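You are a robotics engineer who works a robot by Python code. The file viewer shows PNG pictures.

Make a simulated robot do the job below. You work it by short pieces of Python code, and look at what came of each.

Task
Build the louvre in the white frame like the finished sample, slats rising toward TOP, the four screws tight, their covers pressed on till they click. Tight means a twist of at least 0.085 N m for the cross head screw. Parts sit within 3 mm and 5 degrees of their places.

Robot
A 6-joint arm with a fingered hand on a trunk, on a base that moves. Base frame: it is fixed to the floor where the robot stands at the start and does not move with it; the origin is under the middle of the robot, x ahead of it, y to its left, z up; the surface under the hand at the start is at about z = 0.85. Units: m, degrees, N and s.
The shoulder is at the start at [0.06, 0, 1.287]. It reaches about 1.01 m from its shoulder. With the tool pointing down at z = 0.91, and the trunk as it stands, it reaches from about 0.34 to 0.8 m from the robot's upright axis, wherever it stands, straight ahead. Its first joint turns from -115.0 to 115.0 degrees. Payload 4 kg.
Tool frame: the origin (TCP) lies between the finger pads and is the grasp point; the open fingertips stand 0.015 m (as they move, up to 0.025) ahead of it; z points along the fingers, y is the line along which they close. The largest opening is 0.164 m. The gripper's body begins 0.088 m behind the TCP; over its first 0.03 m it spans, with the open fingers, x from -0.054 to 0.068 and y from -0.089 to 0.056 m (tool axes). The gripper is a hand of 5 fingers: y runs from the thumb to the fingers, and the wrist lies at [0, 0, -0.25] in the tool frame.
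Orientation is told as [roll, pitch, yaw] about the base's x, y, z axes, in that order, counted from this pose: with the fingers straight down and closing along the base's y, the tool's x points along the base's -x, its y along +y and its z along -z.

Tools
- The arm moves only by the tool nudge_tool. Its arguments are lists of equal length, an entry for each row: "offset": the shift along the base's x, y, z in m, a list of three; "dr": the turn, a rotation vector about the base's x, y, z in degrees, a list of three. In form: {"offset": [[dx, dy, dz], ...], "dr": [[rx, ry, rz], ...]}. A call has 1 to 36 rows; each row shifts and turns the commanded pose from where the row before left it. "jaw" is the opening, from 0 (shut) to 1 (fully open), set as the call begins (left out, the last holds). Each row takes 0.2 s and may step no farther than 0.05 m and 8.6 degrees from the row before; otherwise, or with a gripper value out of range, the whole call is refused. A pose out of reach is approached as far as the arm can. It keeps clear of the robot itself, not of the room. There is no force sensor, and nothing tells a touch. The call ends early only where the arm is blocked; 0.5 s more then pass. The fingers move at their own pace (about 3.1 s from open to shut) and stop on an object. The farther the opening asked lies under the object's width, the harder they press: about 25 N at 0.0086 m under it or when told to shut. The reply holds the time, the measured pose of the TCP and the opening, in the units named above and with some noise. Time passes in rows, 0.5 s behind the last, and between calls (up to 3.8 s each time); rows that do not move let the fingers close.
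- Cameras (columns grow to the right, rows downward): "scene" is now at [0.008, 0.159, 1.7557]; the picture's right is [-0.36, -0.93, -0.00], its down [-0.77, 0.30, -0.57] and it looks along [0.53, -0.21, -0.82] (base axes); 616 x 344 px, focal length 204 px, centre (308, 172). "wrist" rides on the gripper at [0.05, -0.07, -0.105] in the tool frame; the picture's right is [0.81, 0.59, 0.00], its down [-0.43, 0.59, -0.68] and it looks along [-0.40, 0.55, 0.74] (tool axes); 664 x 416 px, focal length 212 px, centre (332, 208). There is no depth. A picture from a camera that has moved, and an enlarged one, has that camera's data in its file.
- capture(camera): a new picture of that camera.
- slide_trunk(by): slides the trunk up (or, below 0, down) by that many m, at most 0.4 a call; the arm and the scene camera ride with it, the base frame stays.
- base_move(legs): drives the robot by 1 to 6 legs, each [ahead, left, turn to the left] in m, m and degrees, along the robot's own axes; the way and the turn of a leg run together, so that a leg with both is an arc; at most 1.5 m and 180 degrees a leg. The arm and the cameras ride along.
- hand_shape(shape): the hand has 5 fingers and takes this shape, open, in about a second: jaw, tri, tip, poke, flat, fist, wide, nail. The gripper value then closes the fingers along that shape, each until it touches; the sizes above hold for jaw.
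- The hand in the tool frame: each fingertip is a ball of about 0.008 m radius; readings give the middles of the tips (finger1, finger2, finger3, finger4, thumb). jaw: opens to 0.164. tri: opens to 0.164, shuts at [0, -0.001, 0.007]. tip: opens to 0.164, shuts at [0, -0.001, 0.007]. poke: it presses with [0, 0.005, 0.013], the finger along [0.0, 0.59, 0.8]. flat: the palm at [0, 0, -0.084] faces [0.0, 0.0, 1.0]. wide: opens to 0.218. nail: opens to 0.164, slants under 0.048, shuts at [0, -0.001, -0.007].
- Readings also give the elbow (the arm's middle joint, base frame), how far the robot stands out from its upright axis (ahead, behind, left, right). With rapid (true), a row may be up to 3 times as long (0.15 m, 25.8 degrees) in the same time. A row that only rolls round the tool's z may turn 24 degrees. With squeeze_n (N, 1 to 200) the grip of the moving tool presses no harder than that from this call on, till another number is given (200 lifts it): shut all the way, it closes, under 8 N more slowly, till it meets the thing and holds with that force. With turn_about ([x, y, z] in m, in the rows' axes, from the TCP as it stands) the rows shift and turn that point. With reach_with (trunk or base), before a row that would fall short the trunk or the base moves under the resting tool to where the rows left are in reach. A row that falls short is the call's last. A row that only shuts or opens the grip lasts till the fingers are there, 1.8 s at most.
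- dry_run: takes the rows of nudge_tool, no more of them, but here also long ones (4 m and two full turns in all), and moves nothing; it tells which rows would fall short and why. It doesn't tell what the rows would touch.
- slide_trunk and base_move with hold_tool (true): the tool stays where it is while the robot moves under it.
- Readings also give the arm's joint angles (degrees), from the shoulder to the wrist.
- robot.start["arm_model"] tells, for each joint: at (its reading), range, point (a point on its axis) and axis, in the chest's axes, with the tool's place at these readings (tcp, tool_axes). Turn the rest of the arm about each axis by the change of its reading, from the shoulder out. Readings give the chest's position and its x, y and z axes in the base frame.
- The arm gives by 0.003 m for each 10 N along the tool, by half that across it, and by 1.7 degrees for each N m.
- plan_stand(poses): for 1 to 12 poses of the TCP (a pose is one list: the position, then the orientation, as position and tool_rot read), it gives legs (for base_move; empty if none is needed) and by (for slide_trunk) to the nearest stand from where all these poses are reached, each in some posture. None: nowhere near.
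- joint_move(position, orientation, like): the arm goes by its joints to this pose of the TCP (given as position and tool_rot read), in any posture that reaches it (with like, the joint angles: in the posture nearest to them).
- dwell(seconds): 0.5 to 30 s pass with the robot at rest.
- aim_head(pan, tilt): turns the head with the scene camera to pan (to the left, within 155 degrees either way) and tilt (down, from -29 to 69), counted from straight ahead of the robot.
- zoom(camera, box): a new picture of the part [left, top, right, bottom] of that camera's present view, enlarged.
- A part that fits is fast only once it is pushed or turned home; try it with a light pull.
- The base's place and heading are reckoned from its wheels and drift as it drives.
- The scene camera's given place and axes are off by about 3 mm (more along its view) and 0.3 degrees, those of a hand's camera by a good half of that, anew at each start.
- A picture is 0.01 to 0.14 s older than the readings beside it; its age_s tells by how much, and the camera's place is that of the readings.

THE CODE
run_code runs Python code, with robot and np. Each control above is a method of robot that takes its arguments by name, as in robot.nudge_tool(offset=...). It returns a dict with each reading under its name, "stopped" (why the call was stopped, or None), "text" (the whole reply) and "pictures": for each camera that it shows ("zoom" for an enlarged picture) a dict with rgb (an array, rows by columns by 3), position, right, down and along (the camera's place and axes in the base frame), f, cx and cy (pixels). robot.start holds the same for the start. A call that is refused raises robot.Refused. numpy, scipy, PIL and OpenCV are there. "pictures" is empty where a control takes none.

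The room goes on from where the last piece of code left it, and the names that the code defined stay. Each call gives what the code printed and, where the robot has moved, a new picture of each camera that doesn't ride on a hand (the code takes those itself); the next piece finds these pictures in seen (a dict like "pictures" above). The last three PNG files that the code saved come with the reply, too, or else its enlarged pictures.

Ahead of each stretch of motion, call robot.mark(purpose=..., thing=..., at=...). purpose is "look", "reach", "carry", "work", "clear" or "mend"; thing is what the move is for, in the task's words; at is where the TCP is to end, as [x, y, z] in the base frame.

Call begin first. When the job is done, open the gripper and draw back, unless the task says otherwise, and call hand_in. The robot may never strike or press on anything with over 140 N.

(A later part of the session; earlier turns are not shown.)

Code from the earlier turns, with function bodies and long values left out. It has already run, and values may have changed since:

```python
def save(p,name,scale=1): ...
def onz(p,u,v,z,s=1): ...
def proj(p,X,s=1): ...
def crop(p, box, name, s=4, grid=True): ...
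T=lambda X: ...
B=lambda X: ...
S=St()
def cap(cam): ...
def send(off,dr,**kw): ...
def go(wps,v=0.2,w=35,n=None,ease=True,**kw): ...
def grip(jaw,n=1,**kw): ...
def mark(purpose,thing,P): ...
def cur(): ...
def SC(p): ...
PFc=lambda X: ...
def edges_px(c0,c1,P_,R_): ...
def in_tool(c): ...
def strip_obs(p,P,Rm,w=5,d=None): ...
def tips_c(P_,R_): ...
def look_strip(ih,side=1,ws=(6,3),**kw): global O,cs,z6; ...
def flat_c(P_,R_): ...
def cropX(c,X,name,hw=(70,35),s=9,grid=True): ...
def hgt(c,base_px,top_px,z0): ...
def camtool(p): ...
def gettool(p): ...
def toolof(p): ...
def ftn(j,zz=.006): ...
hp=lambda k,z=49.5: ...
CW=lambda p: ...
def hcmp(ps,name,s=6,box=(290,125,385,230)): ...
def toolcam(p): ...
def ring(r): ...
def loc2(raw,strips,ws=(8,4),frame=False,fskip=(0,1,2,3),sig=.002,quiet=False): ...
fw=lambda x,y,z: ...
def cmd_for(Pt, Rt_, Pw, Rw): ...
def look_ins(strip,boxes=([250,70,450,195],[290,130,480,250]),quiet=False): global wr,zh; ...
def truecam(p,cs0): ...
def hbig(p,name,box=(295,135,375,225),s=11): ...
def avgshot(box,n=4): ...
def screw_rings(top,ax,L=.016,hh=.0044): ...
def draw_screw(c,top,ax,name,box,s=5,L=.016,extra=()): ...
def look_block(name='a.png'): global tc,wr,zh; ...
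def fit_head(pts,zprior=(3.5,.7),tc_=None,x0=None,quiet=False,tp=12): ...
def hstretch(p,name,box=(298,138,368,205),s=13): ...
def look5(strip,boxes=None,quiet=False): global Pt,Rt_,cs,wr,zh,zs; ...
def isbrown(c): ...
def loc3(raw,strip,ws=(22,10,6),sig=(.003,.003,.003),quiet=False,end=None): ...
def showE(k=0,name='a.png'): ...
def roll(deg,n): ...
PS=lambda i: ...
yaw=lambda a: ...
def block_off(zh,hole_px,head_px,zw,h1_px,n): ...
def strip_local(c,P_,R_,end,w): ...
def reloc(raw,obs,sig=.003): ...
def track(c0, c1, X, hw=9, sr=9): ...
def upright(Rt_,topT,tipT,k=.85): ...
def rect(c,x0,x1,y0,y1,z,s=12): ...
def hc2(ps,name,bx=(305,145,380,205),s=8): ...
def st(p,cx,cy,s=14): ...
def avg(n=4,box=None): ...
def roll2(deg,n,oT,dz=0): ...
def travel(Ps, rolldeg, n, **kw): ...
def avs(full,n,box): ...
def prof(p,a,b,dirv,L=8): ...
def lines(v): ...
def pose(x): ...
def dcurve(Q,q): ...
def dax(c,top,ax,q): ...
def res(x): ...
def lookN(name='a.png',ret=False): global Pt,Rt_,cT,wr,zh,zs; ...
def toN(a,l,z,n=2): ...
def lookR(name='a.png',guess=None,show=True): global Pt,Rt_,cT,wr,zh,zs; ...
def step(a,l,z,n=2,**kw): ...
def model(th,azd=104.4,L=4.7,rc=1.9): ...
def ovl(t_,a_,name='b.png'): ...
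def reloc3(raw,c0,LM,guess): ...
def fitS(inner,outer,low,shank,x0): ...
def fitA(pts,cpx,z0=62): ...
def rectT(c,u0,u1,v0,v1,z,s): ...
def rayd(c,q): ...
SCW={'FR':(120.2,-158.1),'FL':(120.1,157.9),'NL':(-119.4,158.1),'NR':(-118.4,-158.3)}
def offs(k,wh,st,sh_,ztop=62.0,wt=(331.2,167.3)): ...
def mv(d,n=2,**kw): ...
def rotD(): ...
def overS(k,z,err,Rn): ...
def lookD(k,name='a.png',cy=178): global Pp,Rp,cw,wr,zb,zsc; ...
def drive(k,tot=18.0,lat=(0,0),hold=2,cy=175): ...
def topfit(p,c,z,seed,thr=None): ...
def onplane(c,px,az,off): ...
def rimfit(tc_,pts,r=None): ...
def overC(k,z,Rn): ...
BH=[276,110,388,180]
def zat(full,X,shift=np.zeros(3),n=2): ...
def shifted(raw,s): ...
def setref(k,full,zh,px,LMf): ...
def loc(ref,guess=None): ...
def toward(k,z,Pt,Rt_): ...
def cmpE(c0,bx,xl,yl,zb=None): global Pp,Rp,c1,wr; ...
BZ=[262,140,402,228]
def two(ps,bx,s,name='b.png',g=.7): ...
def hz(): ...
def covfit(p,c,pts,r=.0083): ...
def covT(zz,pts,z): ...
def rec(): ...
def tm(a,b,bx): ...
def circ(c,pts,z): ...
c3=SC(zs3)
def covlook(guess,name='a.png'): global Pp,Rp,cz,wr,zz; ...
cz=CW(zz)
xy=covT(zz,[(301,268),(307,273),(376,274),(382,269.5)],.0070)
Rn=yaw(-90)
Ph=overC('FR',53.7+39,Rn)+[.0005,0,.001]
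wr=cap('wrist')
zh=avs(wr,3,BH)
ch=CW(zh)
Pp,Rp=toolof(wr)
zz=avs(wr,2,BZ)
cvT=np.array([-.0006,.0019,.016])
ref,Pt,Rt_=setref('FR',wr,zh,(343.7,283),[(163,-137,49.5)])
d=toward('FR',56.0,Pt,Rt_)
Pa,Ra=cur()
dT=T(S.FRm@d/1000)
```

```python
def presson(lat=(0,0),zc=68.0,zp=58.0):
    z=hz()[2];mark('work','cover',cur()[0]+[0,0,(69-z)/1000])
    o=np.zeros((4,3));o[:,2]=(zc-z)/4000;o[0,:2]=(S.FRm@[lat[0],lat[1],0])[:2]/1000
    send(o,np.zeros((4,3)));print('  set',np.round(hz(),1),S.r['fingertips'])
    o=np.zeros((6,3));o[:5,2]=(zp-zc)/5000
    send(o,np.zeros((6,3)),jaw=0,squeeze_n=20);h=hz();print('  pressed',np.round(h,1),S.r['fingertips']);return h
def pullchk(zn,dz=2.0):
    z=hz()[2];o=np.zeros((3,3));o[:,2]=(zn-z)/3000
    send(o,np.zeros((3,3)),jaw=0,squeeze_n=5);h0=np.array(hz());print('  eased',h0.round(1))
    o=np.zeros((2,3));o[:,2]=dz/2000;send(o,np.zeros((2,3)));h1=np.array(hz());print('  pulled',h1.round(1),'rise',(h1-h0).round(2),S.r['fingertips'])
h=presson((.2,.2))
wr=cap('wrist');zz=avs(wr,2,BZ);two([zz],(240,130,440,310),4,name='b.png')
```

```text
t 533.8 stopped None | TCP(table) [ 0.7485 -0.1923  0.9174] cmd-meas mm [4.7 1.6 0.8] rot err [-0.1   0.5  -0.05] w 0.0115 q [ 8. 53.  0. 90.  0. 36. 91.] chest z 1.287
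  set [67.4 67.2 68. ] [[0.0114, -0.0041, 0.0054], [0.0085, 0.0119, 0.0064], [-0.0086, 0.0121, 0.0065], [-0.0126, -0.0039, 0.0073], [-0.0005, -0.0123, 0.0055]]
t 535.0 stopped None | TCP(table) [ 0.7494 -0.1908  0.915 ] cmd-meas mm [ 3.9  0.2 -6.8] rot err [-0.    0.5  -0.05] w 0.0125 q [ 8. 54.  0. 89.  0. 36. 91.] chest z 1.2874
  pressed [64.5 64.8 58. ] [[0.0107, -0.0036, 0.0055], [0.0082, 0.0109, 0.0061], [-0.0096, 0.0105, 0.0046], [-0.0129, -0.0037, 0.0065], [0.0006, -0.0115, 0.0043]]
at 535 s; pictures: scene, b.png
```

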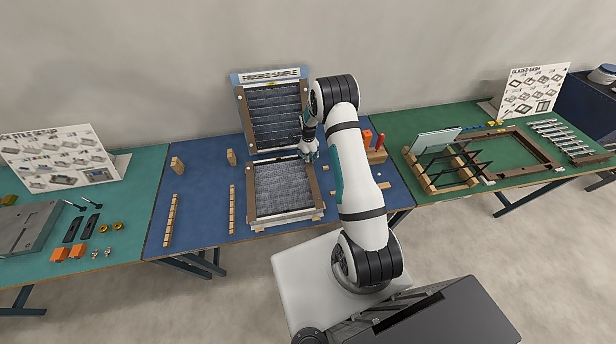

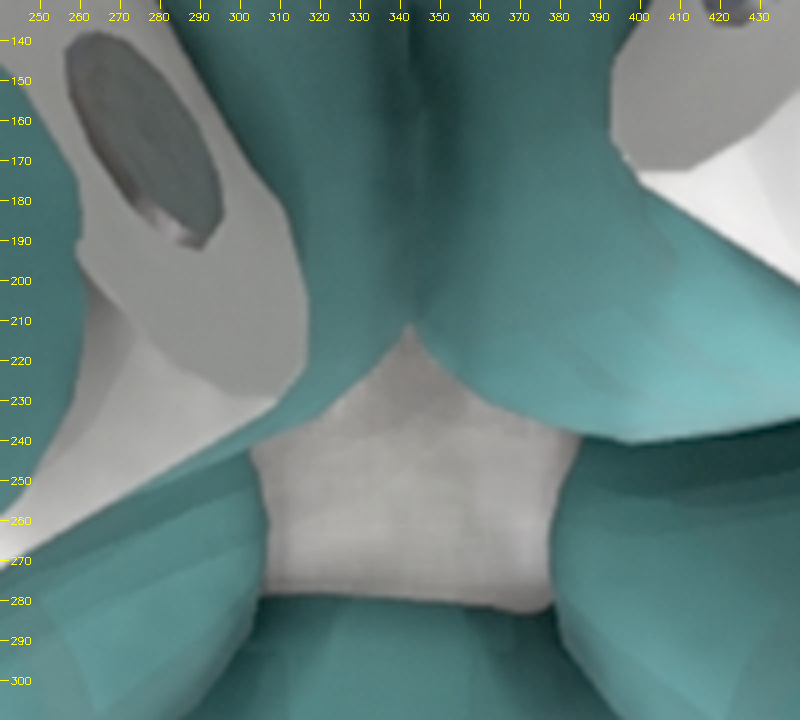

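```python
pullchk(68.5,2.3)
```

```text
t 536.1 stopped None | TCP(table) [ 0.7489 -0.1922  0.9176] cmd-meas mm [4.3 1.5 1.1] rot err [-0.1   0.4  -0.05] w 0.0113 q [ 8. 53.  0. 90.  0. 36. 91.] chest z 1.2859
  eased [66.7 67.4 68.5]
t 536.7 stopped None | TCP(table) [ 0.7487 -0.1925  0.9178] cmd-meas mm [4.6 1.8 3.2] rot err [-0.1   0.4  -0.05] w 0.0122 q [ 8. 53.  0. 90.  0. 36. 91.] chest z 1.286
  pulled [66.9 67.6 70.8] rise [0.16 0.2  2.3 ] [[0.0115, -0.0043, 0.0057], [0.008, 0.0118, 0.0065], [-0.0096, 0.0121, 0.006], [-0.0125, -0.0057, 0.0067], [-0.0002, -0.0141, 0.005]]
at 537 s; pictures: scene
```

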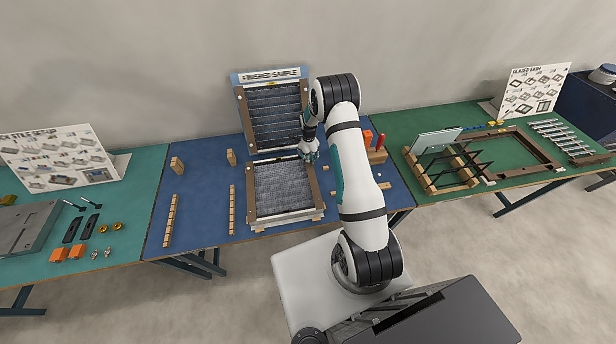

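```python
h0=np.array(hz());wr=cap('wrist');a0=avs(wr,2,[553,130,664,199])
send(np.array([[0,0,.00085]]*2),np.zeros((2,3)));h1=np.array(hz());print(h1.round(1),(h1-h0).round(2),S.r['fingertips'])
wr=cap('wrist');a1=avs(wr,2,[553,130,664,199]);print(tm(a0,a1,(150,120,400,330)));save(a1,'a.png')
```

```text
t 537.4 stopped None | TCP(table) [ 0.7482 -0.1923  0.917 ] cmd-meas mm [5.  1.6 5.7] rot err [-0.1   0.4  -0.05] w 0.0122 q [ 8. 53.  0. 90.  0. 36. 91.] chest z 1.2868
[68.1 66.8 72.5] [ 1.19 -0.8   1.7 ] [[0.0117, -0.0044, 0.0065], [0.0096, 0.0108, 0.0056], [-0.0096, 0.0121, 0.006], [-0.0125, -0.0057, 0.0067], [-0.0002, -0.0141, 0.005]]
[-4.63 -7.29  1.  ]
at 537 s; pictures: scene, a.png
```

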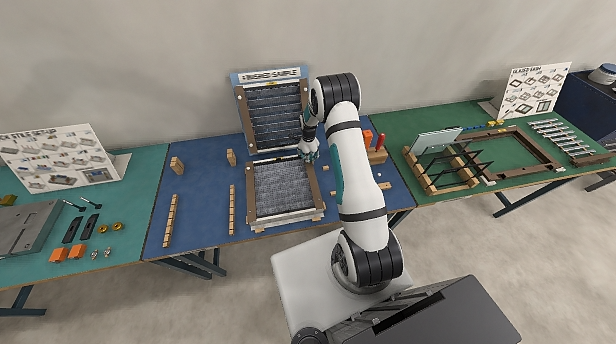

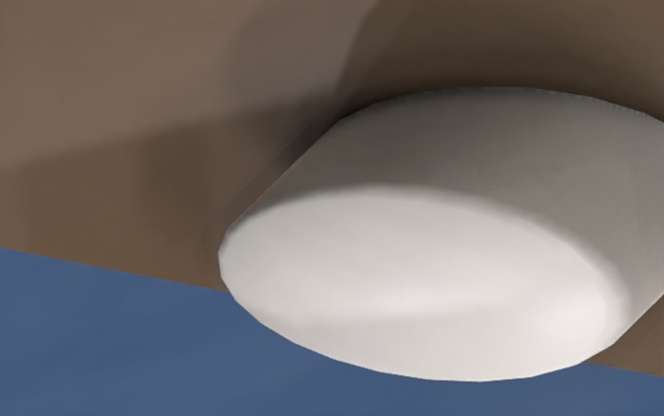

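```python
mark('clear','cover',cur()[0]+[0,0,.038])
grip(.24,n=1);print(hz())
wr=cap('wrist');zzA=avs(wr,3,BZ)
Pa,Ra=cur();go([(Pa+[0,0,.038],Ra)],v=.1)
cmpE(ref[0][1],(150,180,-150,-125),170,-133)
zzB=avs(wr,3,BH);crop(zzB,(260,180,430,350),'b.png',6)
sc=cap('scene');q=proj(sc,fw(*SCW['FR'],65));zsB=avs(sc,4,list(np.r_[q-[51.5,29],q+[51.5,29]]));crop(zsB,(268,122,358,222),'a.png',8)
```

```text
t 538.8 stopped None | TCP(table) [ 0.7473 -0.1918  0.9191] cmd-meas mm [5.9 1.1 3.6] rot err [-0.1   0.4  -0.05] w 0.0392 q [ 8. 53.  0. 90.  0. 37. 91.] chest z 1.2877
(np.float64(68.56), np.float64(68.87), np.float64(72.5))
t 539.9 stopped None | TCP(table) [ 0.7484 -0.194   0.9565] cmd-meas mm [4.9 3.3 4.2] rot err [-0.1   0.4  -0.05] w 0.0393 q [ 8. 48.  0. 92.  0. 40. 91.] chest z 1.2877
pic [ 120.41 -160.35   89.72] meas [ 119.71 -160.62   90.26] cmd [ 124.45 -157.37   94.5 ] [[0.0259, -0.0086, 0.0067], [0.0162, 0.0218, 0.0067], [-0.0159, 0.023, 0.0069], [-0.0265, -0.0089, 0.007], [0.0, -0.0266, 0.0069]]
at 540 s; pictures: scene, t.png, b.png, a.png
```

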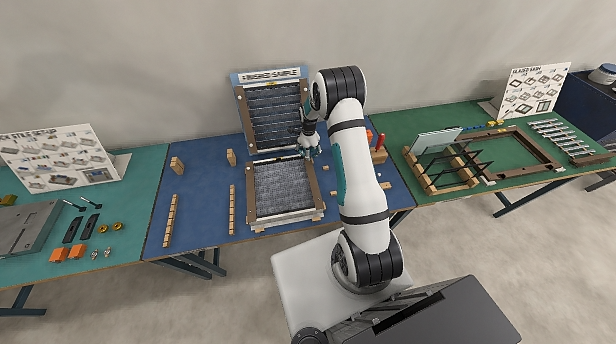

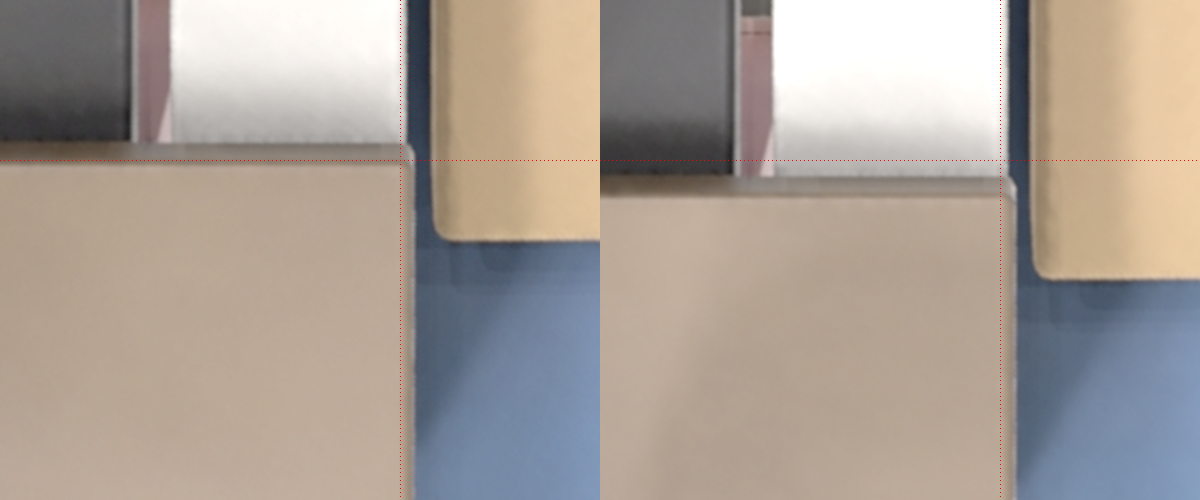

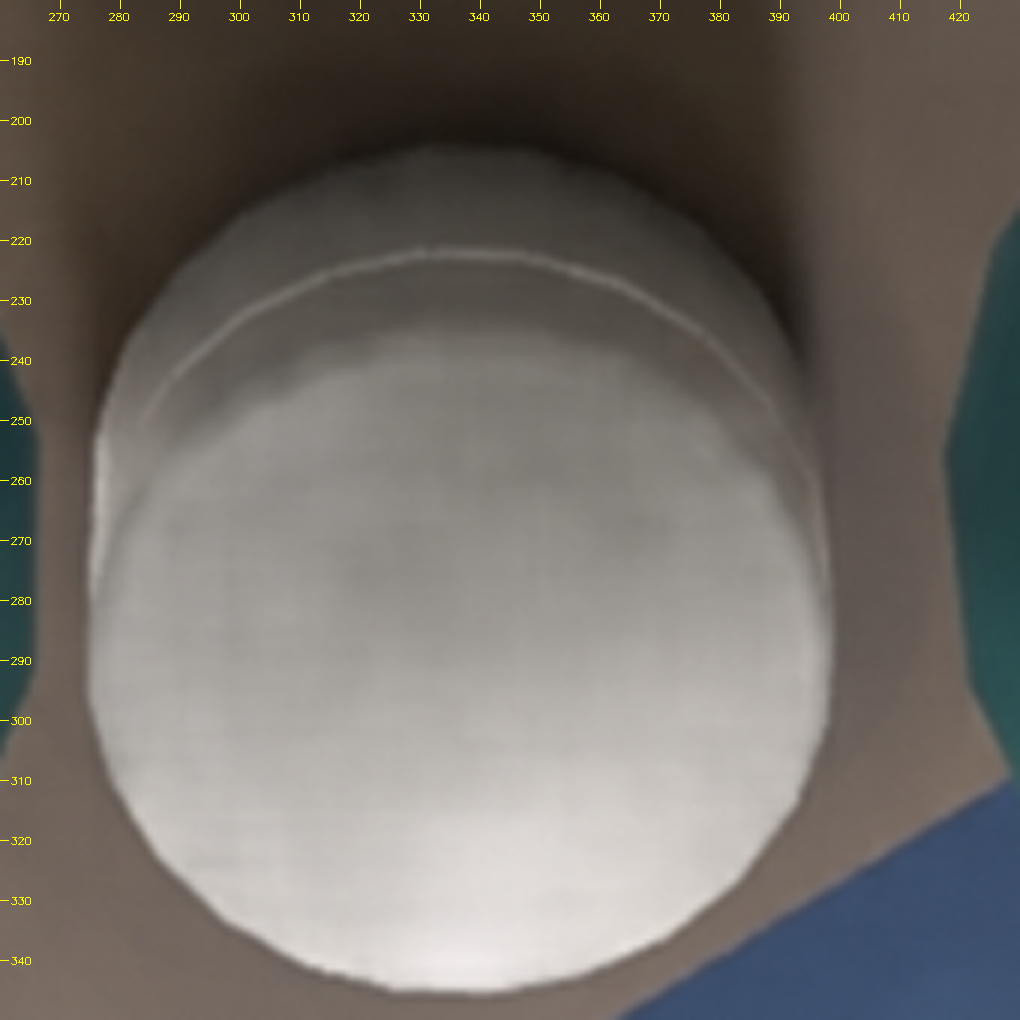

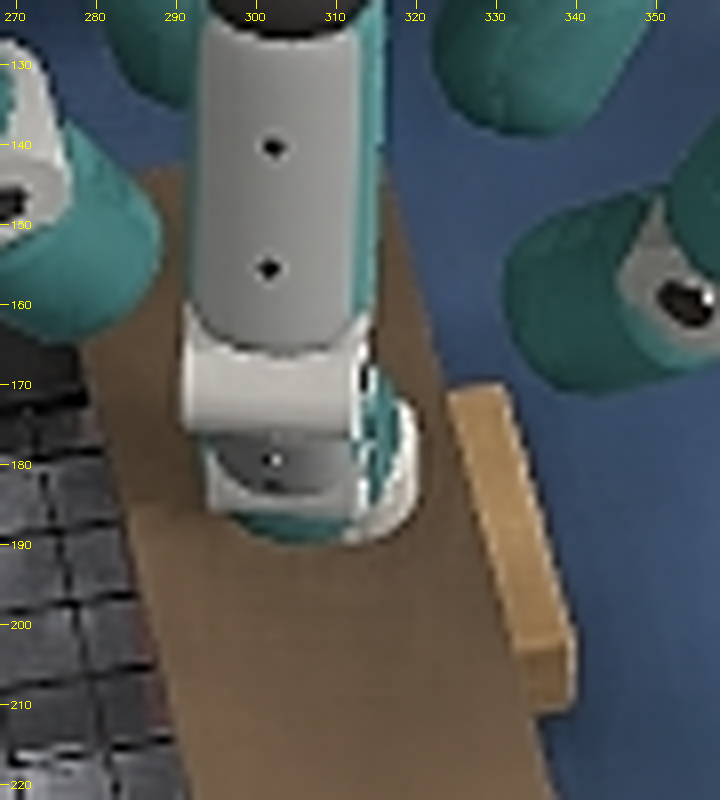

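```python
def flush(k,sh,top,bot):
    cB=shifted(zzB,S.FRm@np.array([sh[0],sh[1],0])/1000);print('screw',SCW[k])
    for z in (58,59,60): print('top',z,circ(cB,top,z))
    for z in (49.5,50.5): print('bot',z,circ(cB,bot,z),round(np.hypot(*(PFc(onz(cB,*bot[0],fw(0,0,z)[2]))[:2]-SCW[k])),2))
flush('FR',(-.1,1.6),[(274.8,288),(399,288),(336,345.5),(298,333.5),(372,336),(279,310),(393,314),(312,341),(357,342.5),(384,326)],[(338,204),(320,206),(358,207.5),(300,216),(376,217.5),(289,226),(387,229)])
```

```text
screw (120.2, -158.1)
top 58 [ 120.14 -158.39    8.47]
top 59 [ 120.45 -157.93    8.41]
top 60 [ 120.77 -157.47    8.36]
bot 49.5 [ 120.32 -158.19    8.37] 8.37
bot 50.5 [ 120.61 -157.76    8.33] 8.84
at 540 s; pictures: none, as the robot has not moved
```

```python
crop(c3,(290,60,370,140),'a.png',10)
for z in (.935,.94,.945,.95,.955,.96): print(z,T(onz(c3,337.5,111,z)),T(onz(c3,331,100,z)))
print('hole',T(onz(c3,318.3,117.7,.921)),'near corner',T(onz(c3,277.5,153.5,.921)),T(onz(c3,466,122.5,.921)),'cov3',T(onz(c3,271.7,228.8,.859)),'cov4',T(onz(c3,416.5,227.7,.859)))
print('screw block',T(onz(c3,307,299,.866)),T(onz(c3,470,270.5,.866)))
```

```text
0.935 [ 0.705  -0.4839  0.935 ] [ 0.7193 -0.4827  0.935 ]
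0.94 [ 0.7013 -0.4813  0.94  ] [ 0.7155 -0.4801  0.94  ]
0.945 [ 0.6975 -0.4787  0.945 ] [ 0.7116 -0.4775  0.945 ]
0.95 [ 0.6938 -0.476   0.95  ] [ 0.7078 -0.4749  0.95  ]
0.955 [ 0.69   -0.4734  0.955 ] [ 0.7039 -0.4723  0.955 ]
0.96 [ 0.6863 -0.4708  0.96  ] [ 0.7001 -0.4696  0.96  ]
hole [ 0.7113 -0.4701  0.921 ] near corner [ 0.6777 -0.4173  0.921 ] [ 0.6769 -0.6069  0.921 ] cov3 [ 0.6349 -0.4087  0.859 ] cov4 [ 0.6078 -0.5459  0.859 ]
screw block [ 0.5499 -0.4124  0.866 ] [ 0.5483 -0.5718  0.866 ]
at 540 s; pictures: a.png
```

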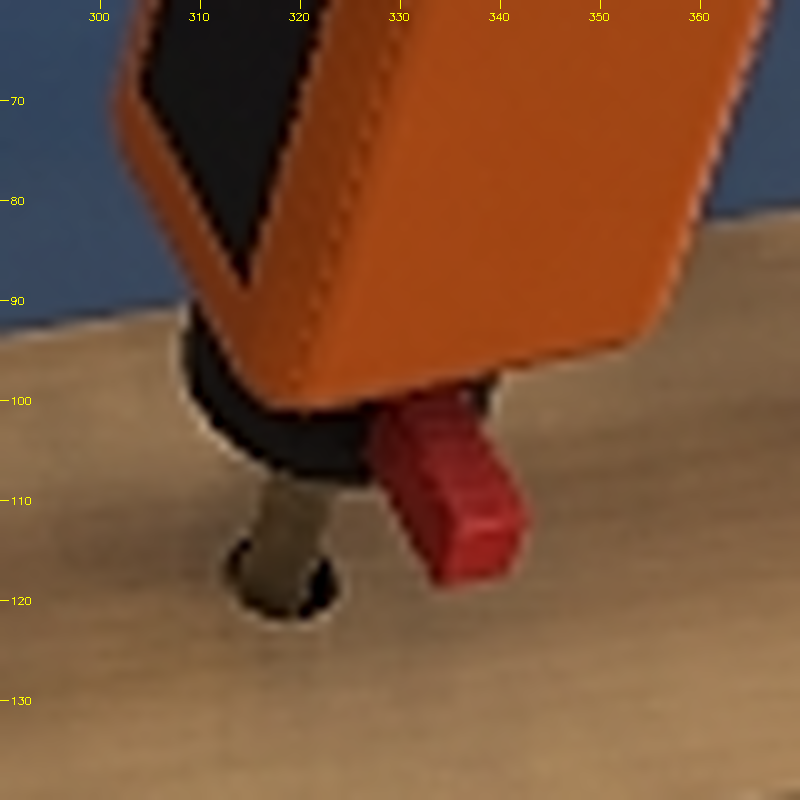

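```python
G3=np.array([.636,-.412,.866]);e3=np.array([.0045,.0025,.0035]);R3=yaw(-101);Pa,Ra=cur()
mark('reach','cover',G3)
go([(Pa+[-.04,-.06,.006],yaw(-93)),(np.array([.640,-.372,.952]),R3),(G3+e3+[-.002,.004,.05],R3),(G3+e3+[-.001,.001,.02],R3)],v=.16,jaw=.26,squeeze_n=25)
def seecov(guess,name='a.png'):
    global wr,zz,cz,Pp,Rp
    wr=cap('wrist');Pp,Rp=toolof(wr);print('pic TCP',T(Pp),S.r['fingertips'])
    zz=avs(wr,2,BZ);cz=CW(zz);crop(zz,(200,20,480,330),name,3)
seecov(G3);save(wr,'w.png')
```

```text
t 543.2 stopped None | TCP(table) [ 0.6358 -0.4122  0.8881] cmd-meas mm [3.7 3.7 1.4] rot err [-0.04  0.31 -0.05] w 0.0426 q [ 33.  50.   0. 104.   0.  26.  77.] chest z 1.2858
pic TCP [ 0.6343 -0.4114  0.8865] [[0.0273, -0.0083, 0.0071], [0.017, 0.0232, 0.0071], [-0.0169, 0.0237, 0.0083], [-0.0273, -0.0092, 0.0069], [-0.0004, -0.0296, 0.0057]]
at 543 s; pictures: scene, a.png, w.png
```

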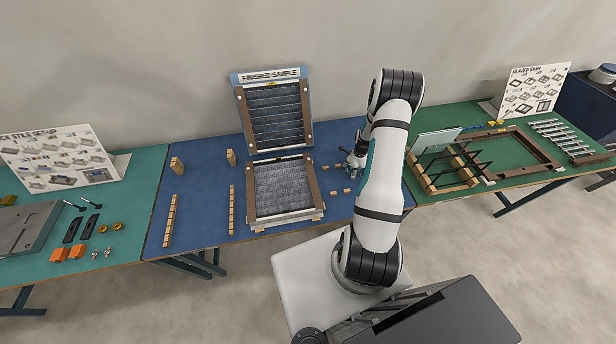

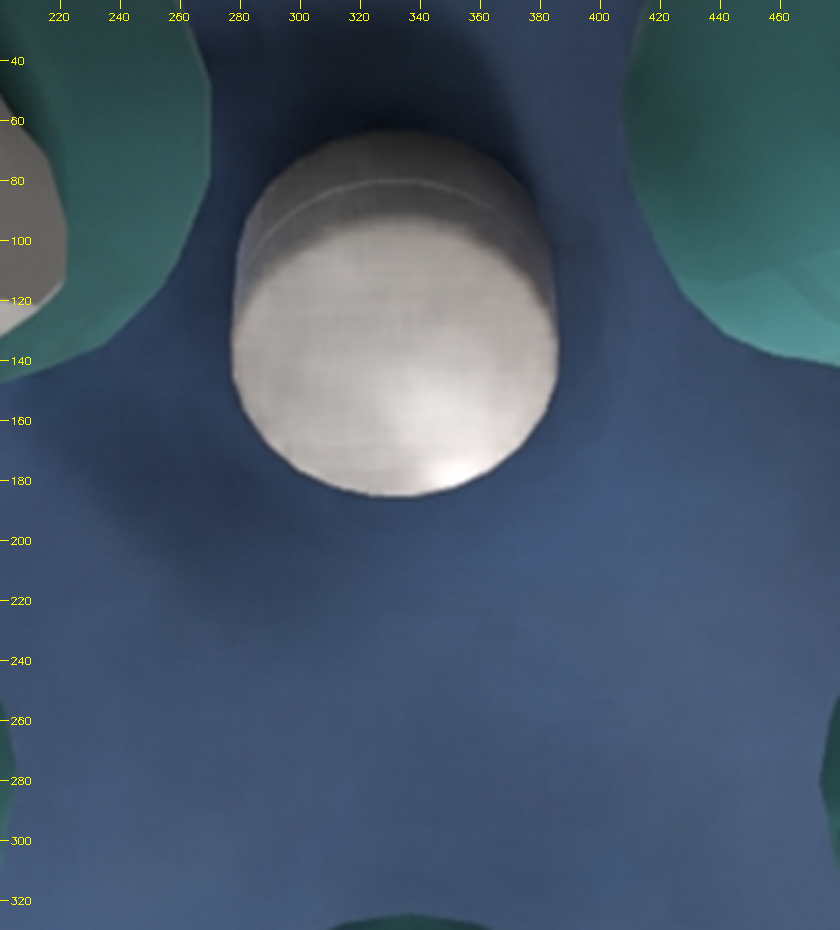

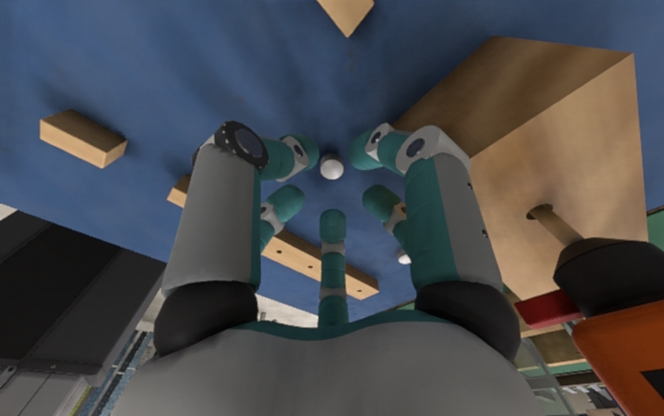

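```python
def down_to(px,zt=.8657):
    zm=(Pp[2]+S.P[2])/2;Xc=onz(cz,*px,.859+Pp[2]-zm);d=T(Xc-Pp);d[2]=zt-zm;print('move',(d*1000).round(1))
    Pa,Ra=cur();go([(Pa+d*[1,1,.4],Ra),(Pa+d,Ra)],v=.04)
down_to((331.7,138.3))
seecov(G3)
```

```text
move [  0.3   1.1 -21.6]
t 544.4 stopped None | TCP(table) [ 0.6355 -0.4093  0.8671] cmd-meas mm [4.3 1.9 0.8] rot err [-0.04  0.31 -0.05] w 0.0424 q [ 33.  53.   0. 103.   0.  24.  77.] chest z 1.2859
pic TCP [ 0.6357 -0.4101  0.866 ] [[0.0273, -0.0083, 0.0071], [0.017, 0.0232, 0.0071], [-0.0172, 0.0236, 0.0077], [-0.0273, -0.0092, 0.0069], [-0.0004, -0.0296, 0.0057]]
at 544 s; pictures: scene, a.png
```

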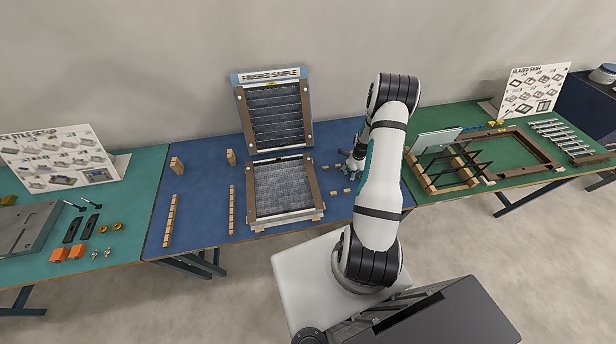

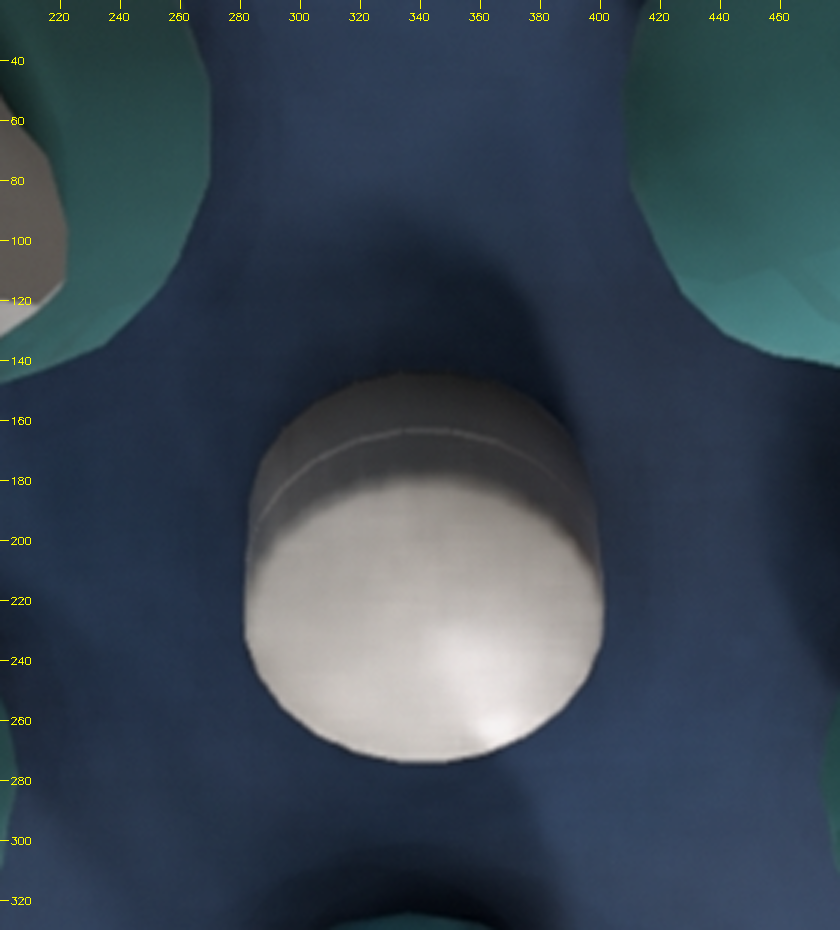

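```python
r=send(np.array([B(np.array([0,-.0008,-.0002])),[0,0,0],[0,0,0],[0,0,0],[0,0,0],[0,0,0]]),np.zeros((6,3)),jaw=0,squeeze_n=5);print(r['fingertips'])
rr=[np.hypot(f[0],f[1]) for f in r['fingertips']];print(np.round(rr,4))
wr=cap('wrist');zz0=avs(wr,2,BZ)
if max(rr)<.0168 and min(rr)>.011:
    mark('carry','cover',T(fw(*SCW['NL'],67)))
    send(np.array([[0,0,.003],[0,0,.007],[0,0,.008],[0,0,.008],[0,0,.005]]),np.zeros((5,3)));print(S.r['fingertips'])
wr=cap('wrist');zz=avs(wr,2,BZ);two([zz0,zz],(260,150,420,310),5,name='a.png')
```

```text
t 546.8 stopped None | TCP(table) [ 0.635  -0.4111  0.8659] cmd-meas mm [4.8 2.9 1.8] rot err [-0.02  0.41 -0.05] w 0.0127 q [ 33.  53.   0. 102.   0.  24.  77.] chest z 1.2859
[[0.0115, -0.0037, 0.0071], [0.0076, 0.0114, 0.0071], [-0.0079, 0.0116, 0.0058], [-0.0135, -0.0037, 0.007], [0.0002, -0.0136, 0.0062]]
[0.0121 0.0137 0.014  0.014  0.0136]
t 548.3 stopped None | TCP(table) [ 0.6357 -0.4113  0.8955] cmd-meas mm [4.1 3.1 3.2] rot err [-0.04  0.31 -0.15] w 0.0128 q [ 33.  49.   0. 104.   0.  26.  77.] chest z 1.2858
[[0.0128, -0.0037, 0.0065], [0.0076, 0.0098, 0.0063], [-0.0079, 0.0108, 0.0065], [-0.0135, -0.0037, 0.007], [-0.0003, -0.0118, 0.0056]]
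at 548 s; pictures: scene, a.png
```

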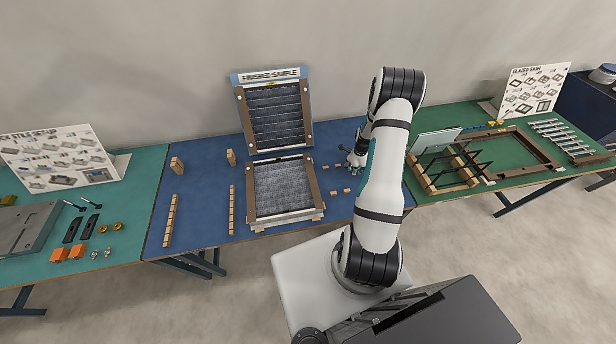

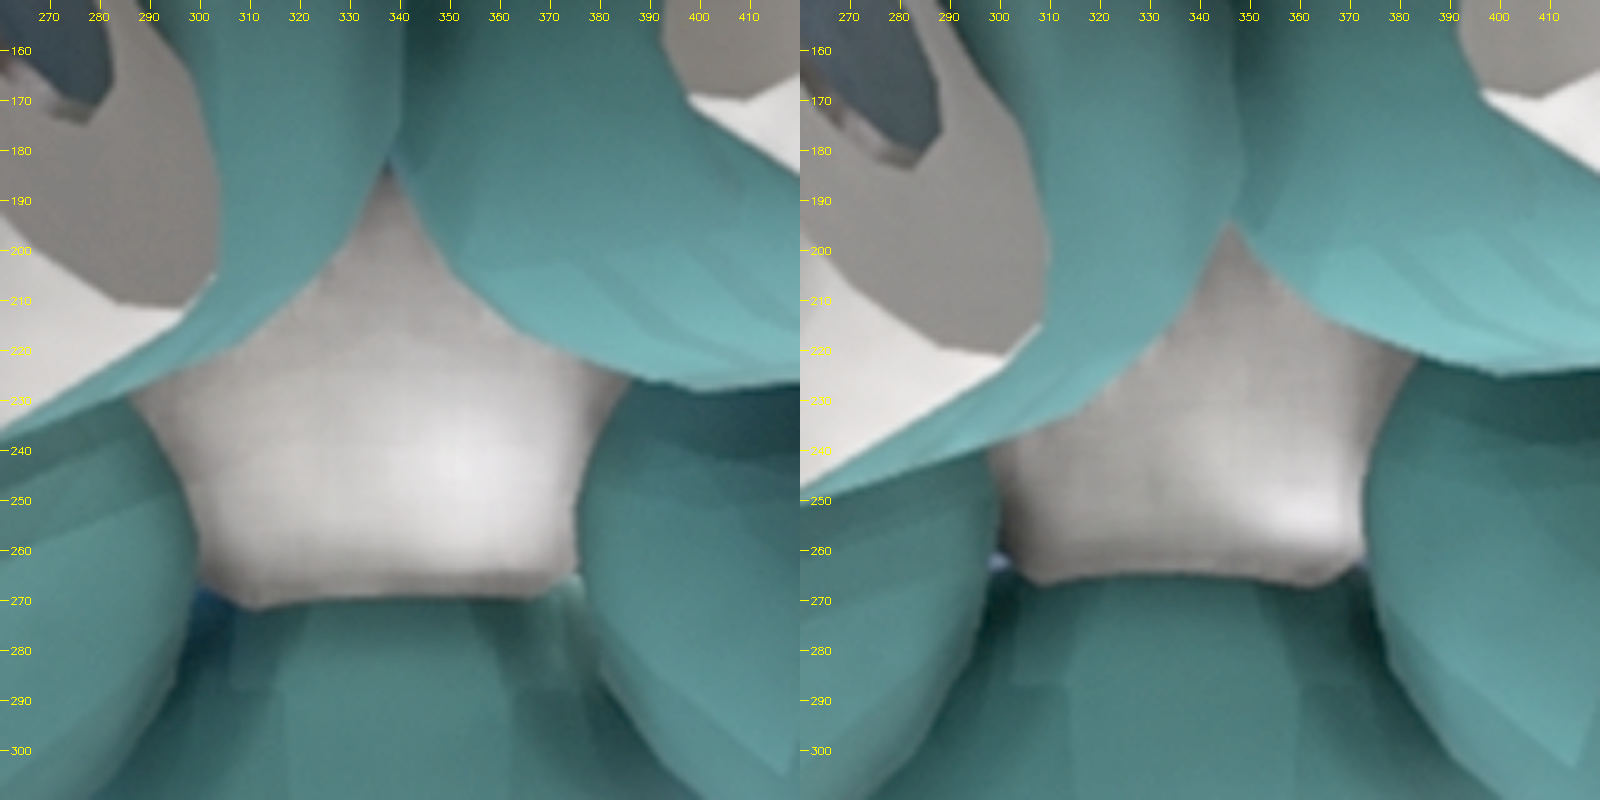

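```python
xy=covT(zz,[(300,259.5),(304,264),(367,265),(372,261)],.008)
cvT=np.array([xy[0],xy[1],.017])
Rn=yaw(-90);Ph=overC('NR',53.7+39,Rn)+[.001,0,.001];Pa,Ra=cur();print(Ph)
mark('carry','cover',T(fw(*SCW['NR'],67)))
go([(Pa+[-.012,.022,.03],Ra),(np.array([.565,-.30,.965]),yaw(-96)),(Ph+[.012,-.025,.008],Rn),(Ph+[0,0,.003],Rn),(Ph,Rn)],v=.16)
def hover(k):
    global wr,zh,zz,Pp,Rp
    wr=cap('wrist');save(wr,'w.png');zh=avs(wr,3,BH);crop(zh,(220,160,460,360),'a.png',4)
    Pp,Rp=toolof(wr);print('pic',PFc(Pp+Rp@cvT),'meas',PFc(S.P+S.R@cvT),'cmd',PFc(S.cP+S.cR@cvT),S.r['fingertips'],proj(CW(zh),fw(*SCW[k],53.7)))
    zz=avs(wr,2,BZ);two([zz],(260,150,420,310),5,name='b.png')
hover('NR')
```

```text
cover in tool [-0.2493  0.5142] [-0.17  0.16  0.1  -0.12]
[ 0.5141 -0.1893  0.9626]
t 551.9 stopped None | TCP(table) [ 0.5087 -0.1911  0.96  ] cmd-meas mm [5.4 1.8 2.6] rot err [0.   0.3  0.15] w 0.0003 q [  7.  26.   0. 138.  -0.  16.  93.] chest z 1.2868
pic [-119.59 -158.22   93.17] meas [-119.71 -157.58   92.76] cmd [-114.41 -155.78   95.4 ] [[0.0093, -0.0032, 0.012], [0.0055, 0.0078, 0.0109], [-0.0063, 0.0076, 0.0119], [-0.0088, -0.0026, 0.0105], [-0.0003, -0.0106, 0.0092]] [342.7361 248.5056]
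at 552 s; pictures: scene, w.png, a.png, b.png
```

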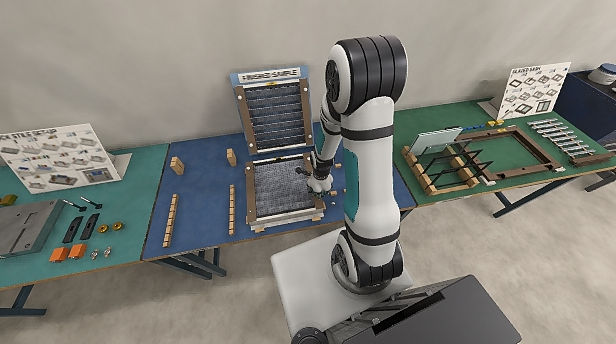

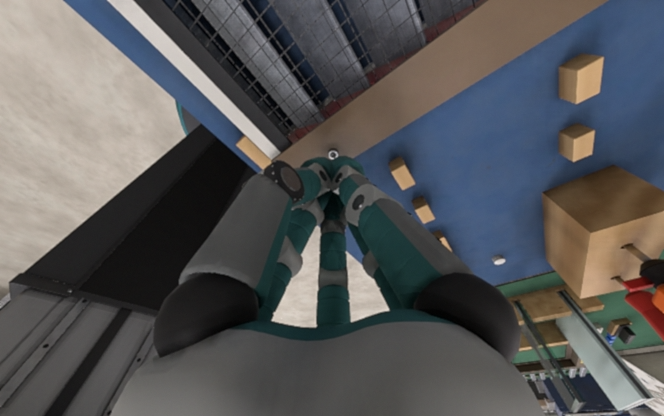

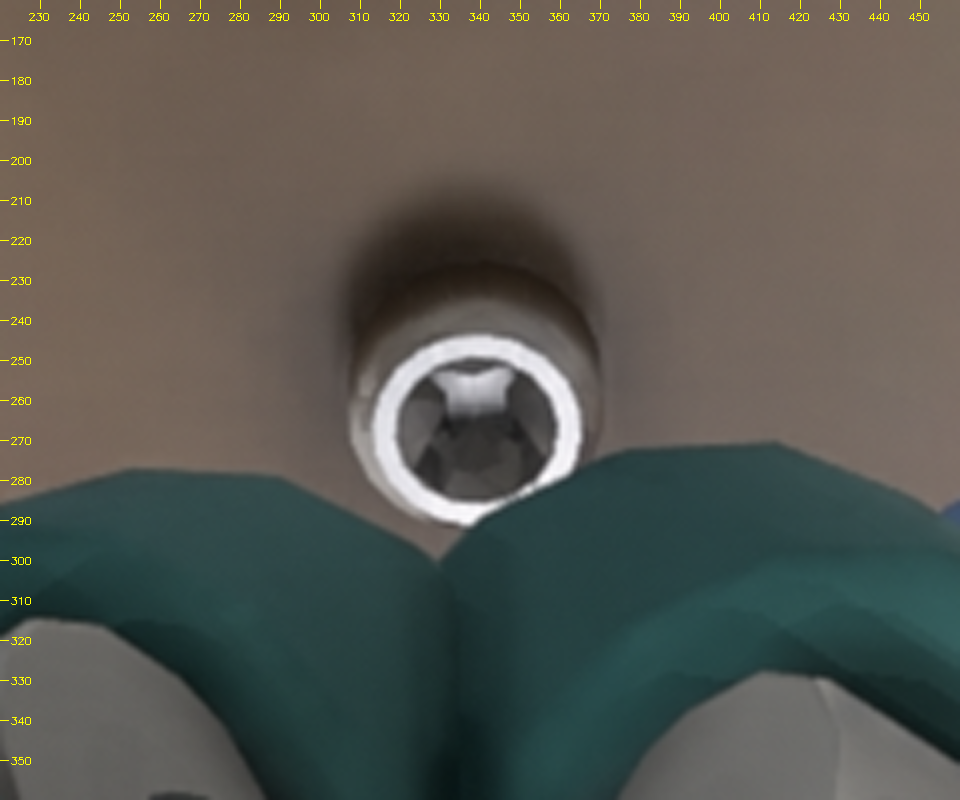

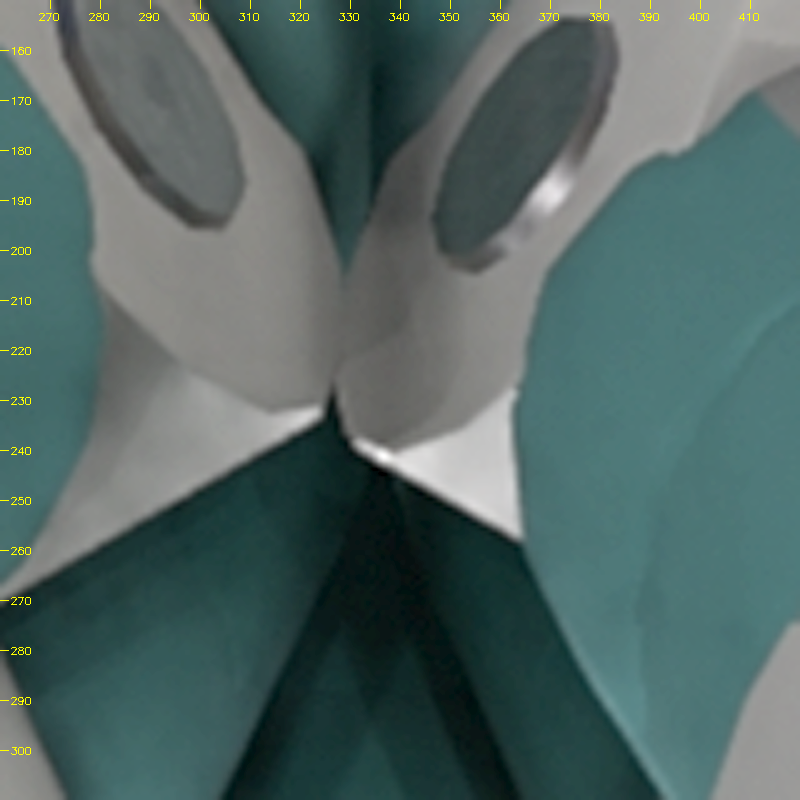

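```python
sc=cap('scene');za=avs(sc,2,[290,130,420,203]);crop(za,(0,0,616,344),'a.png',2)
zb_=avs(wr,2,[350,90,664,287]);crop(zb_,(0,0,664,416),'b.png',2)
zc_=avs(sc,2,[280,180,410,253]);crop(zc_,(0,0,616,344),'c.png',2)
```

```text
at 552 s; pictures: a.png, b.png, c.png
```

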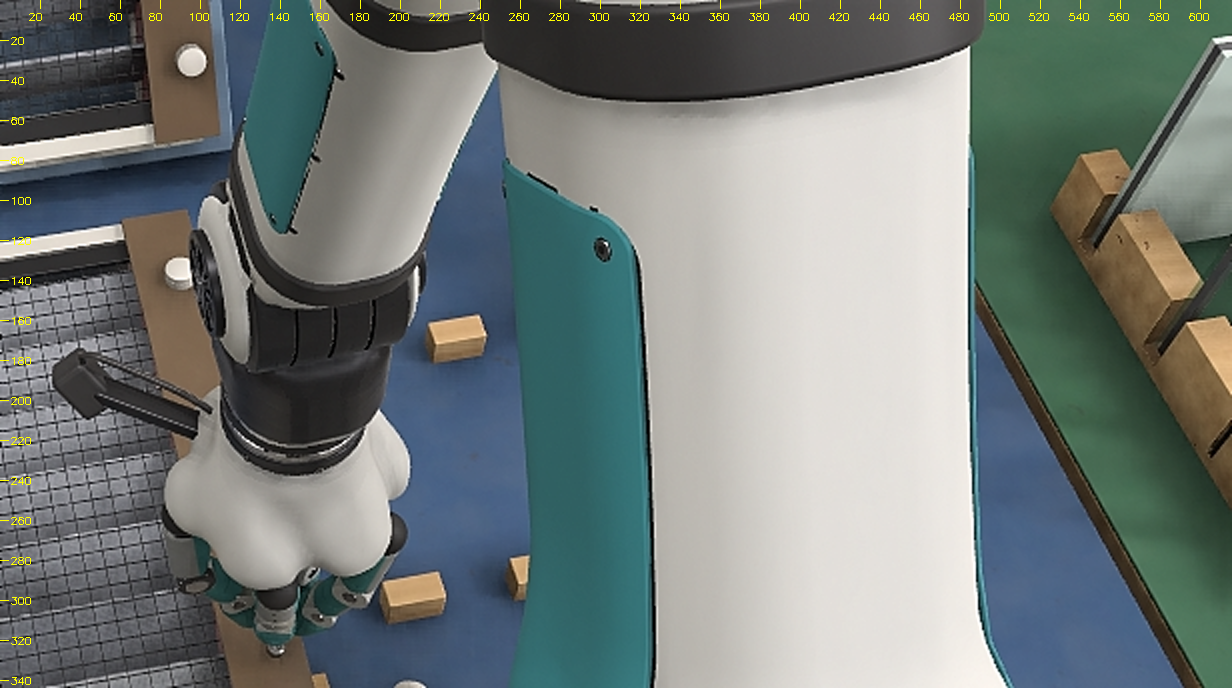

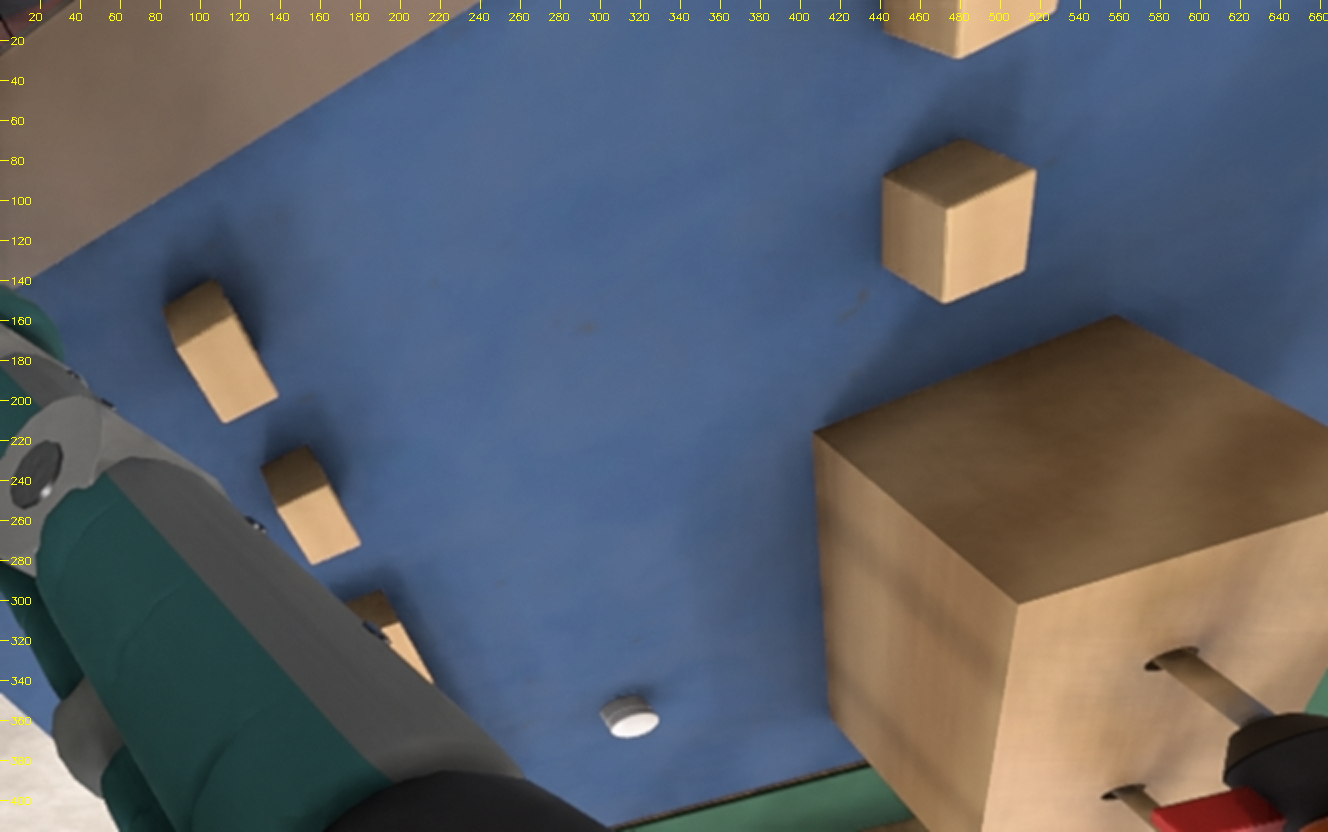

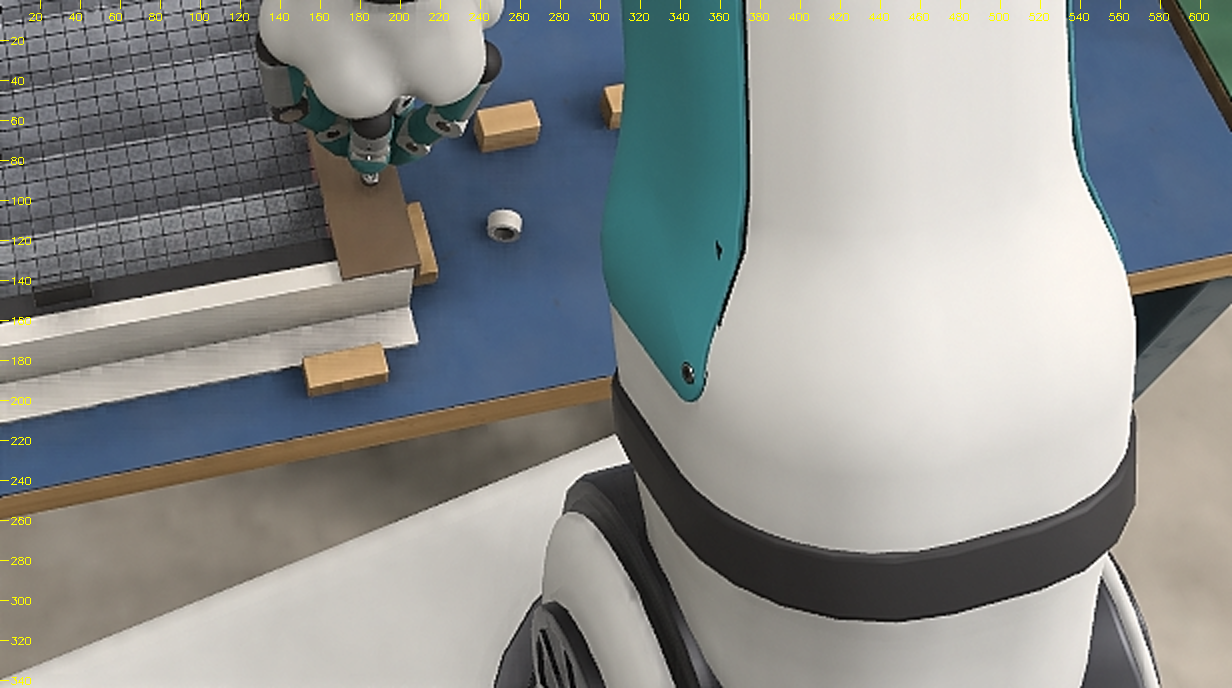

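```python
cc=SC(zc_);X=onz(cc,252,112,.8585);print(T(X));q=proj(sc,X)
zd=avs(sc,8,list(np.r_[q-[51.5,29],q+[51.5,29]]));cd=SC(zd);crop(zd,(285,150,335,200),'a.png',20);crop(zd,(158,72,458,272),'b.png',4)
print(T(cd['position']),proj(CW(wr),X))
```

```text
[ 0.4904 -0.2604  0.8585]
[ 0.0884 -0.057   1.7541] [353.299  184.3856]
at 552 s; pictures: a.png, b.png
```

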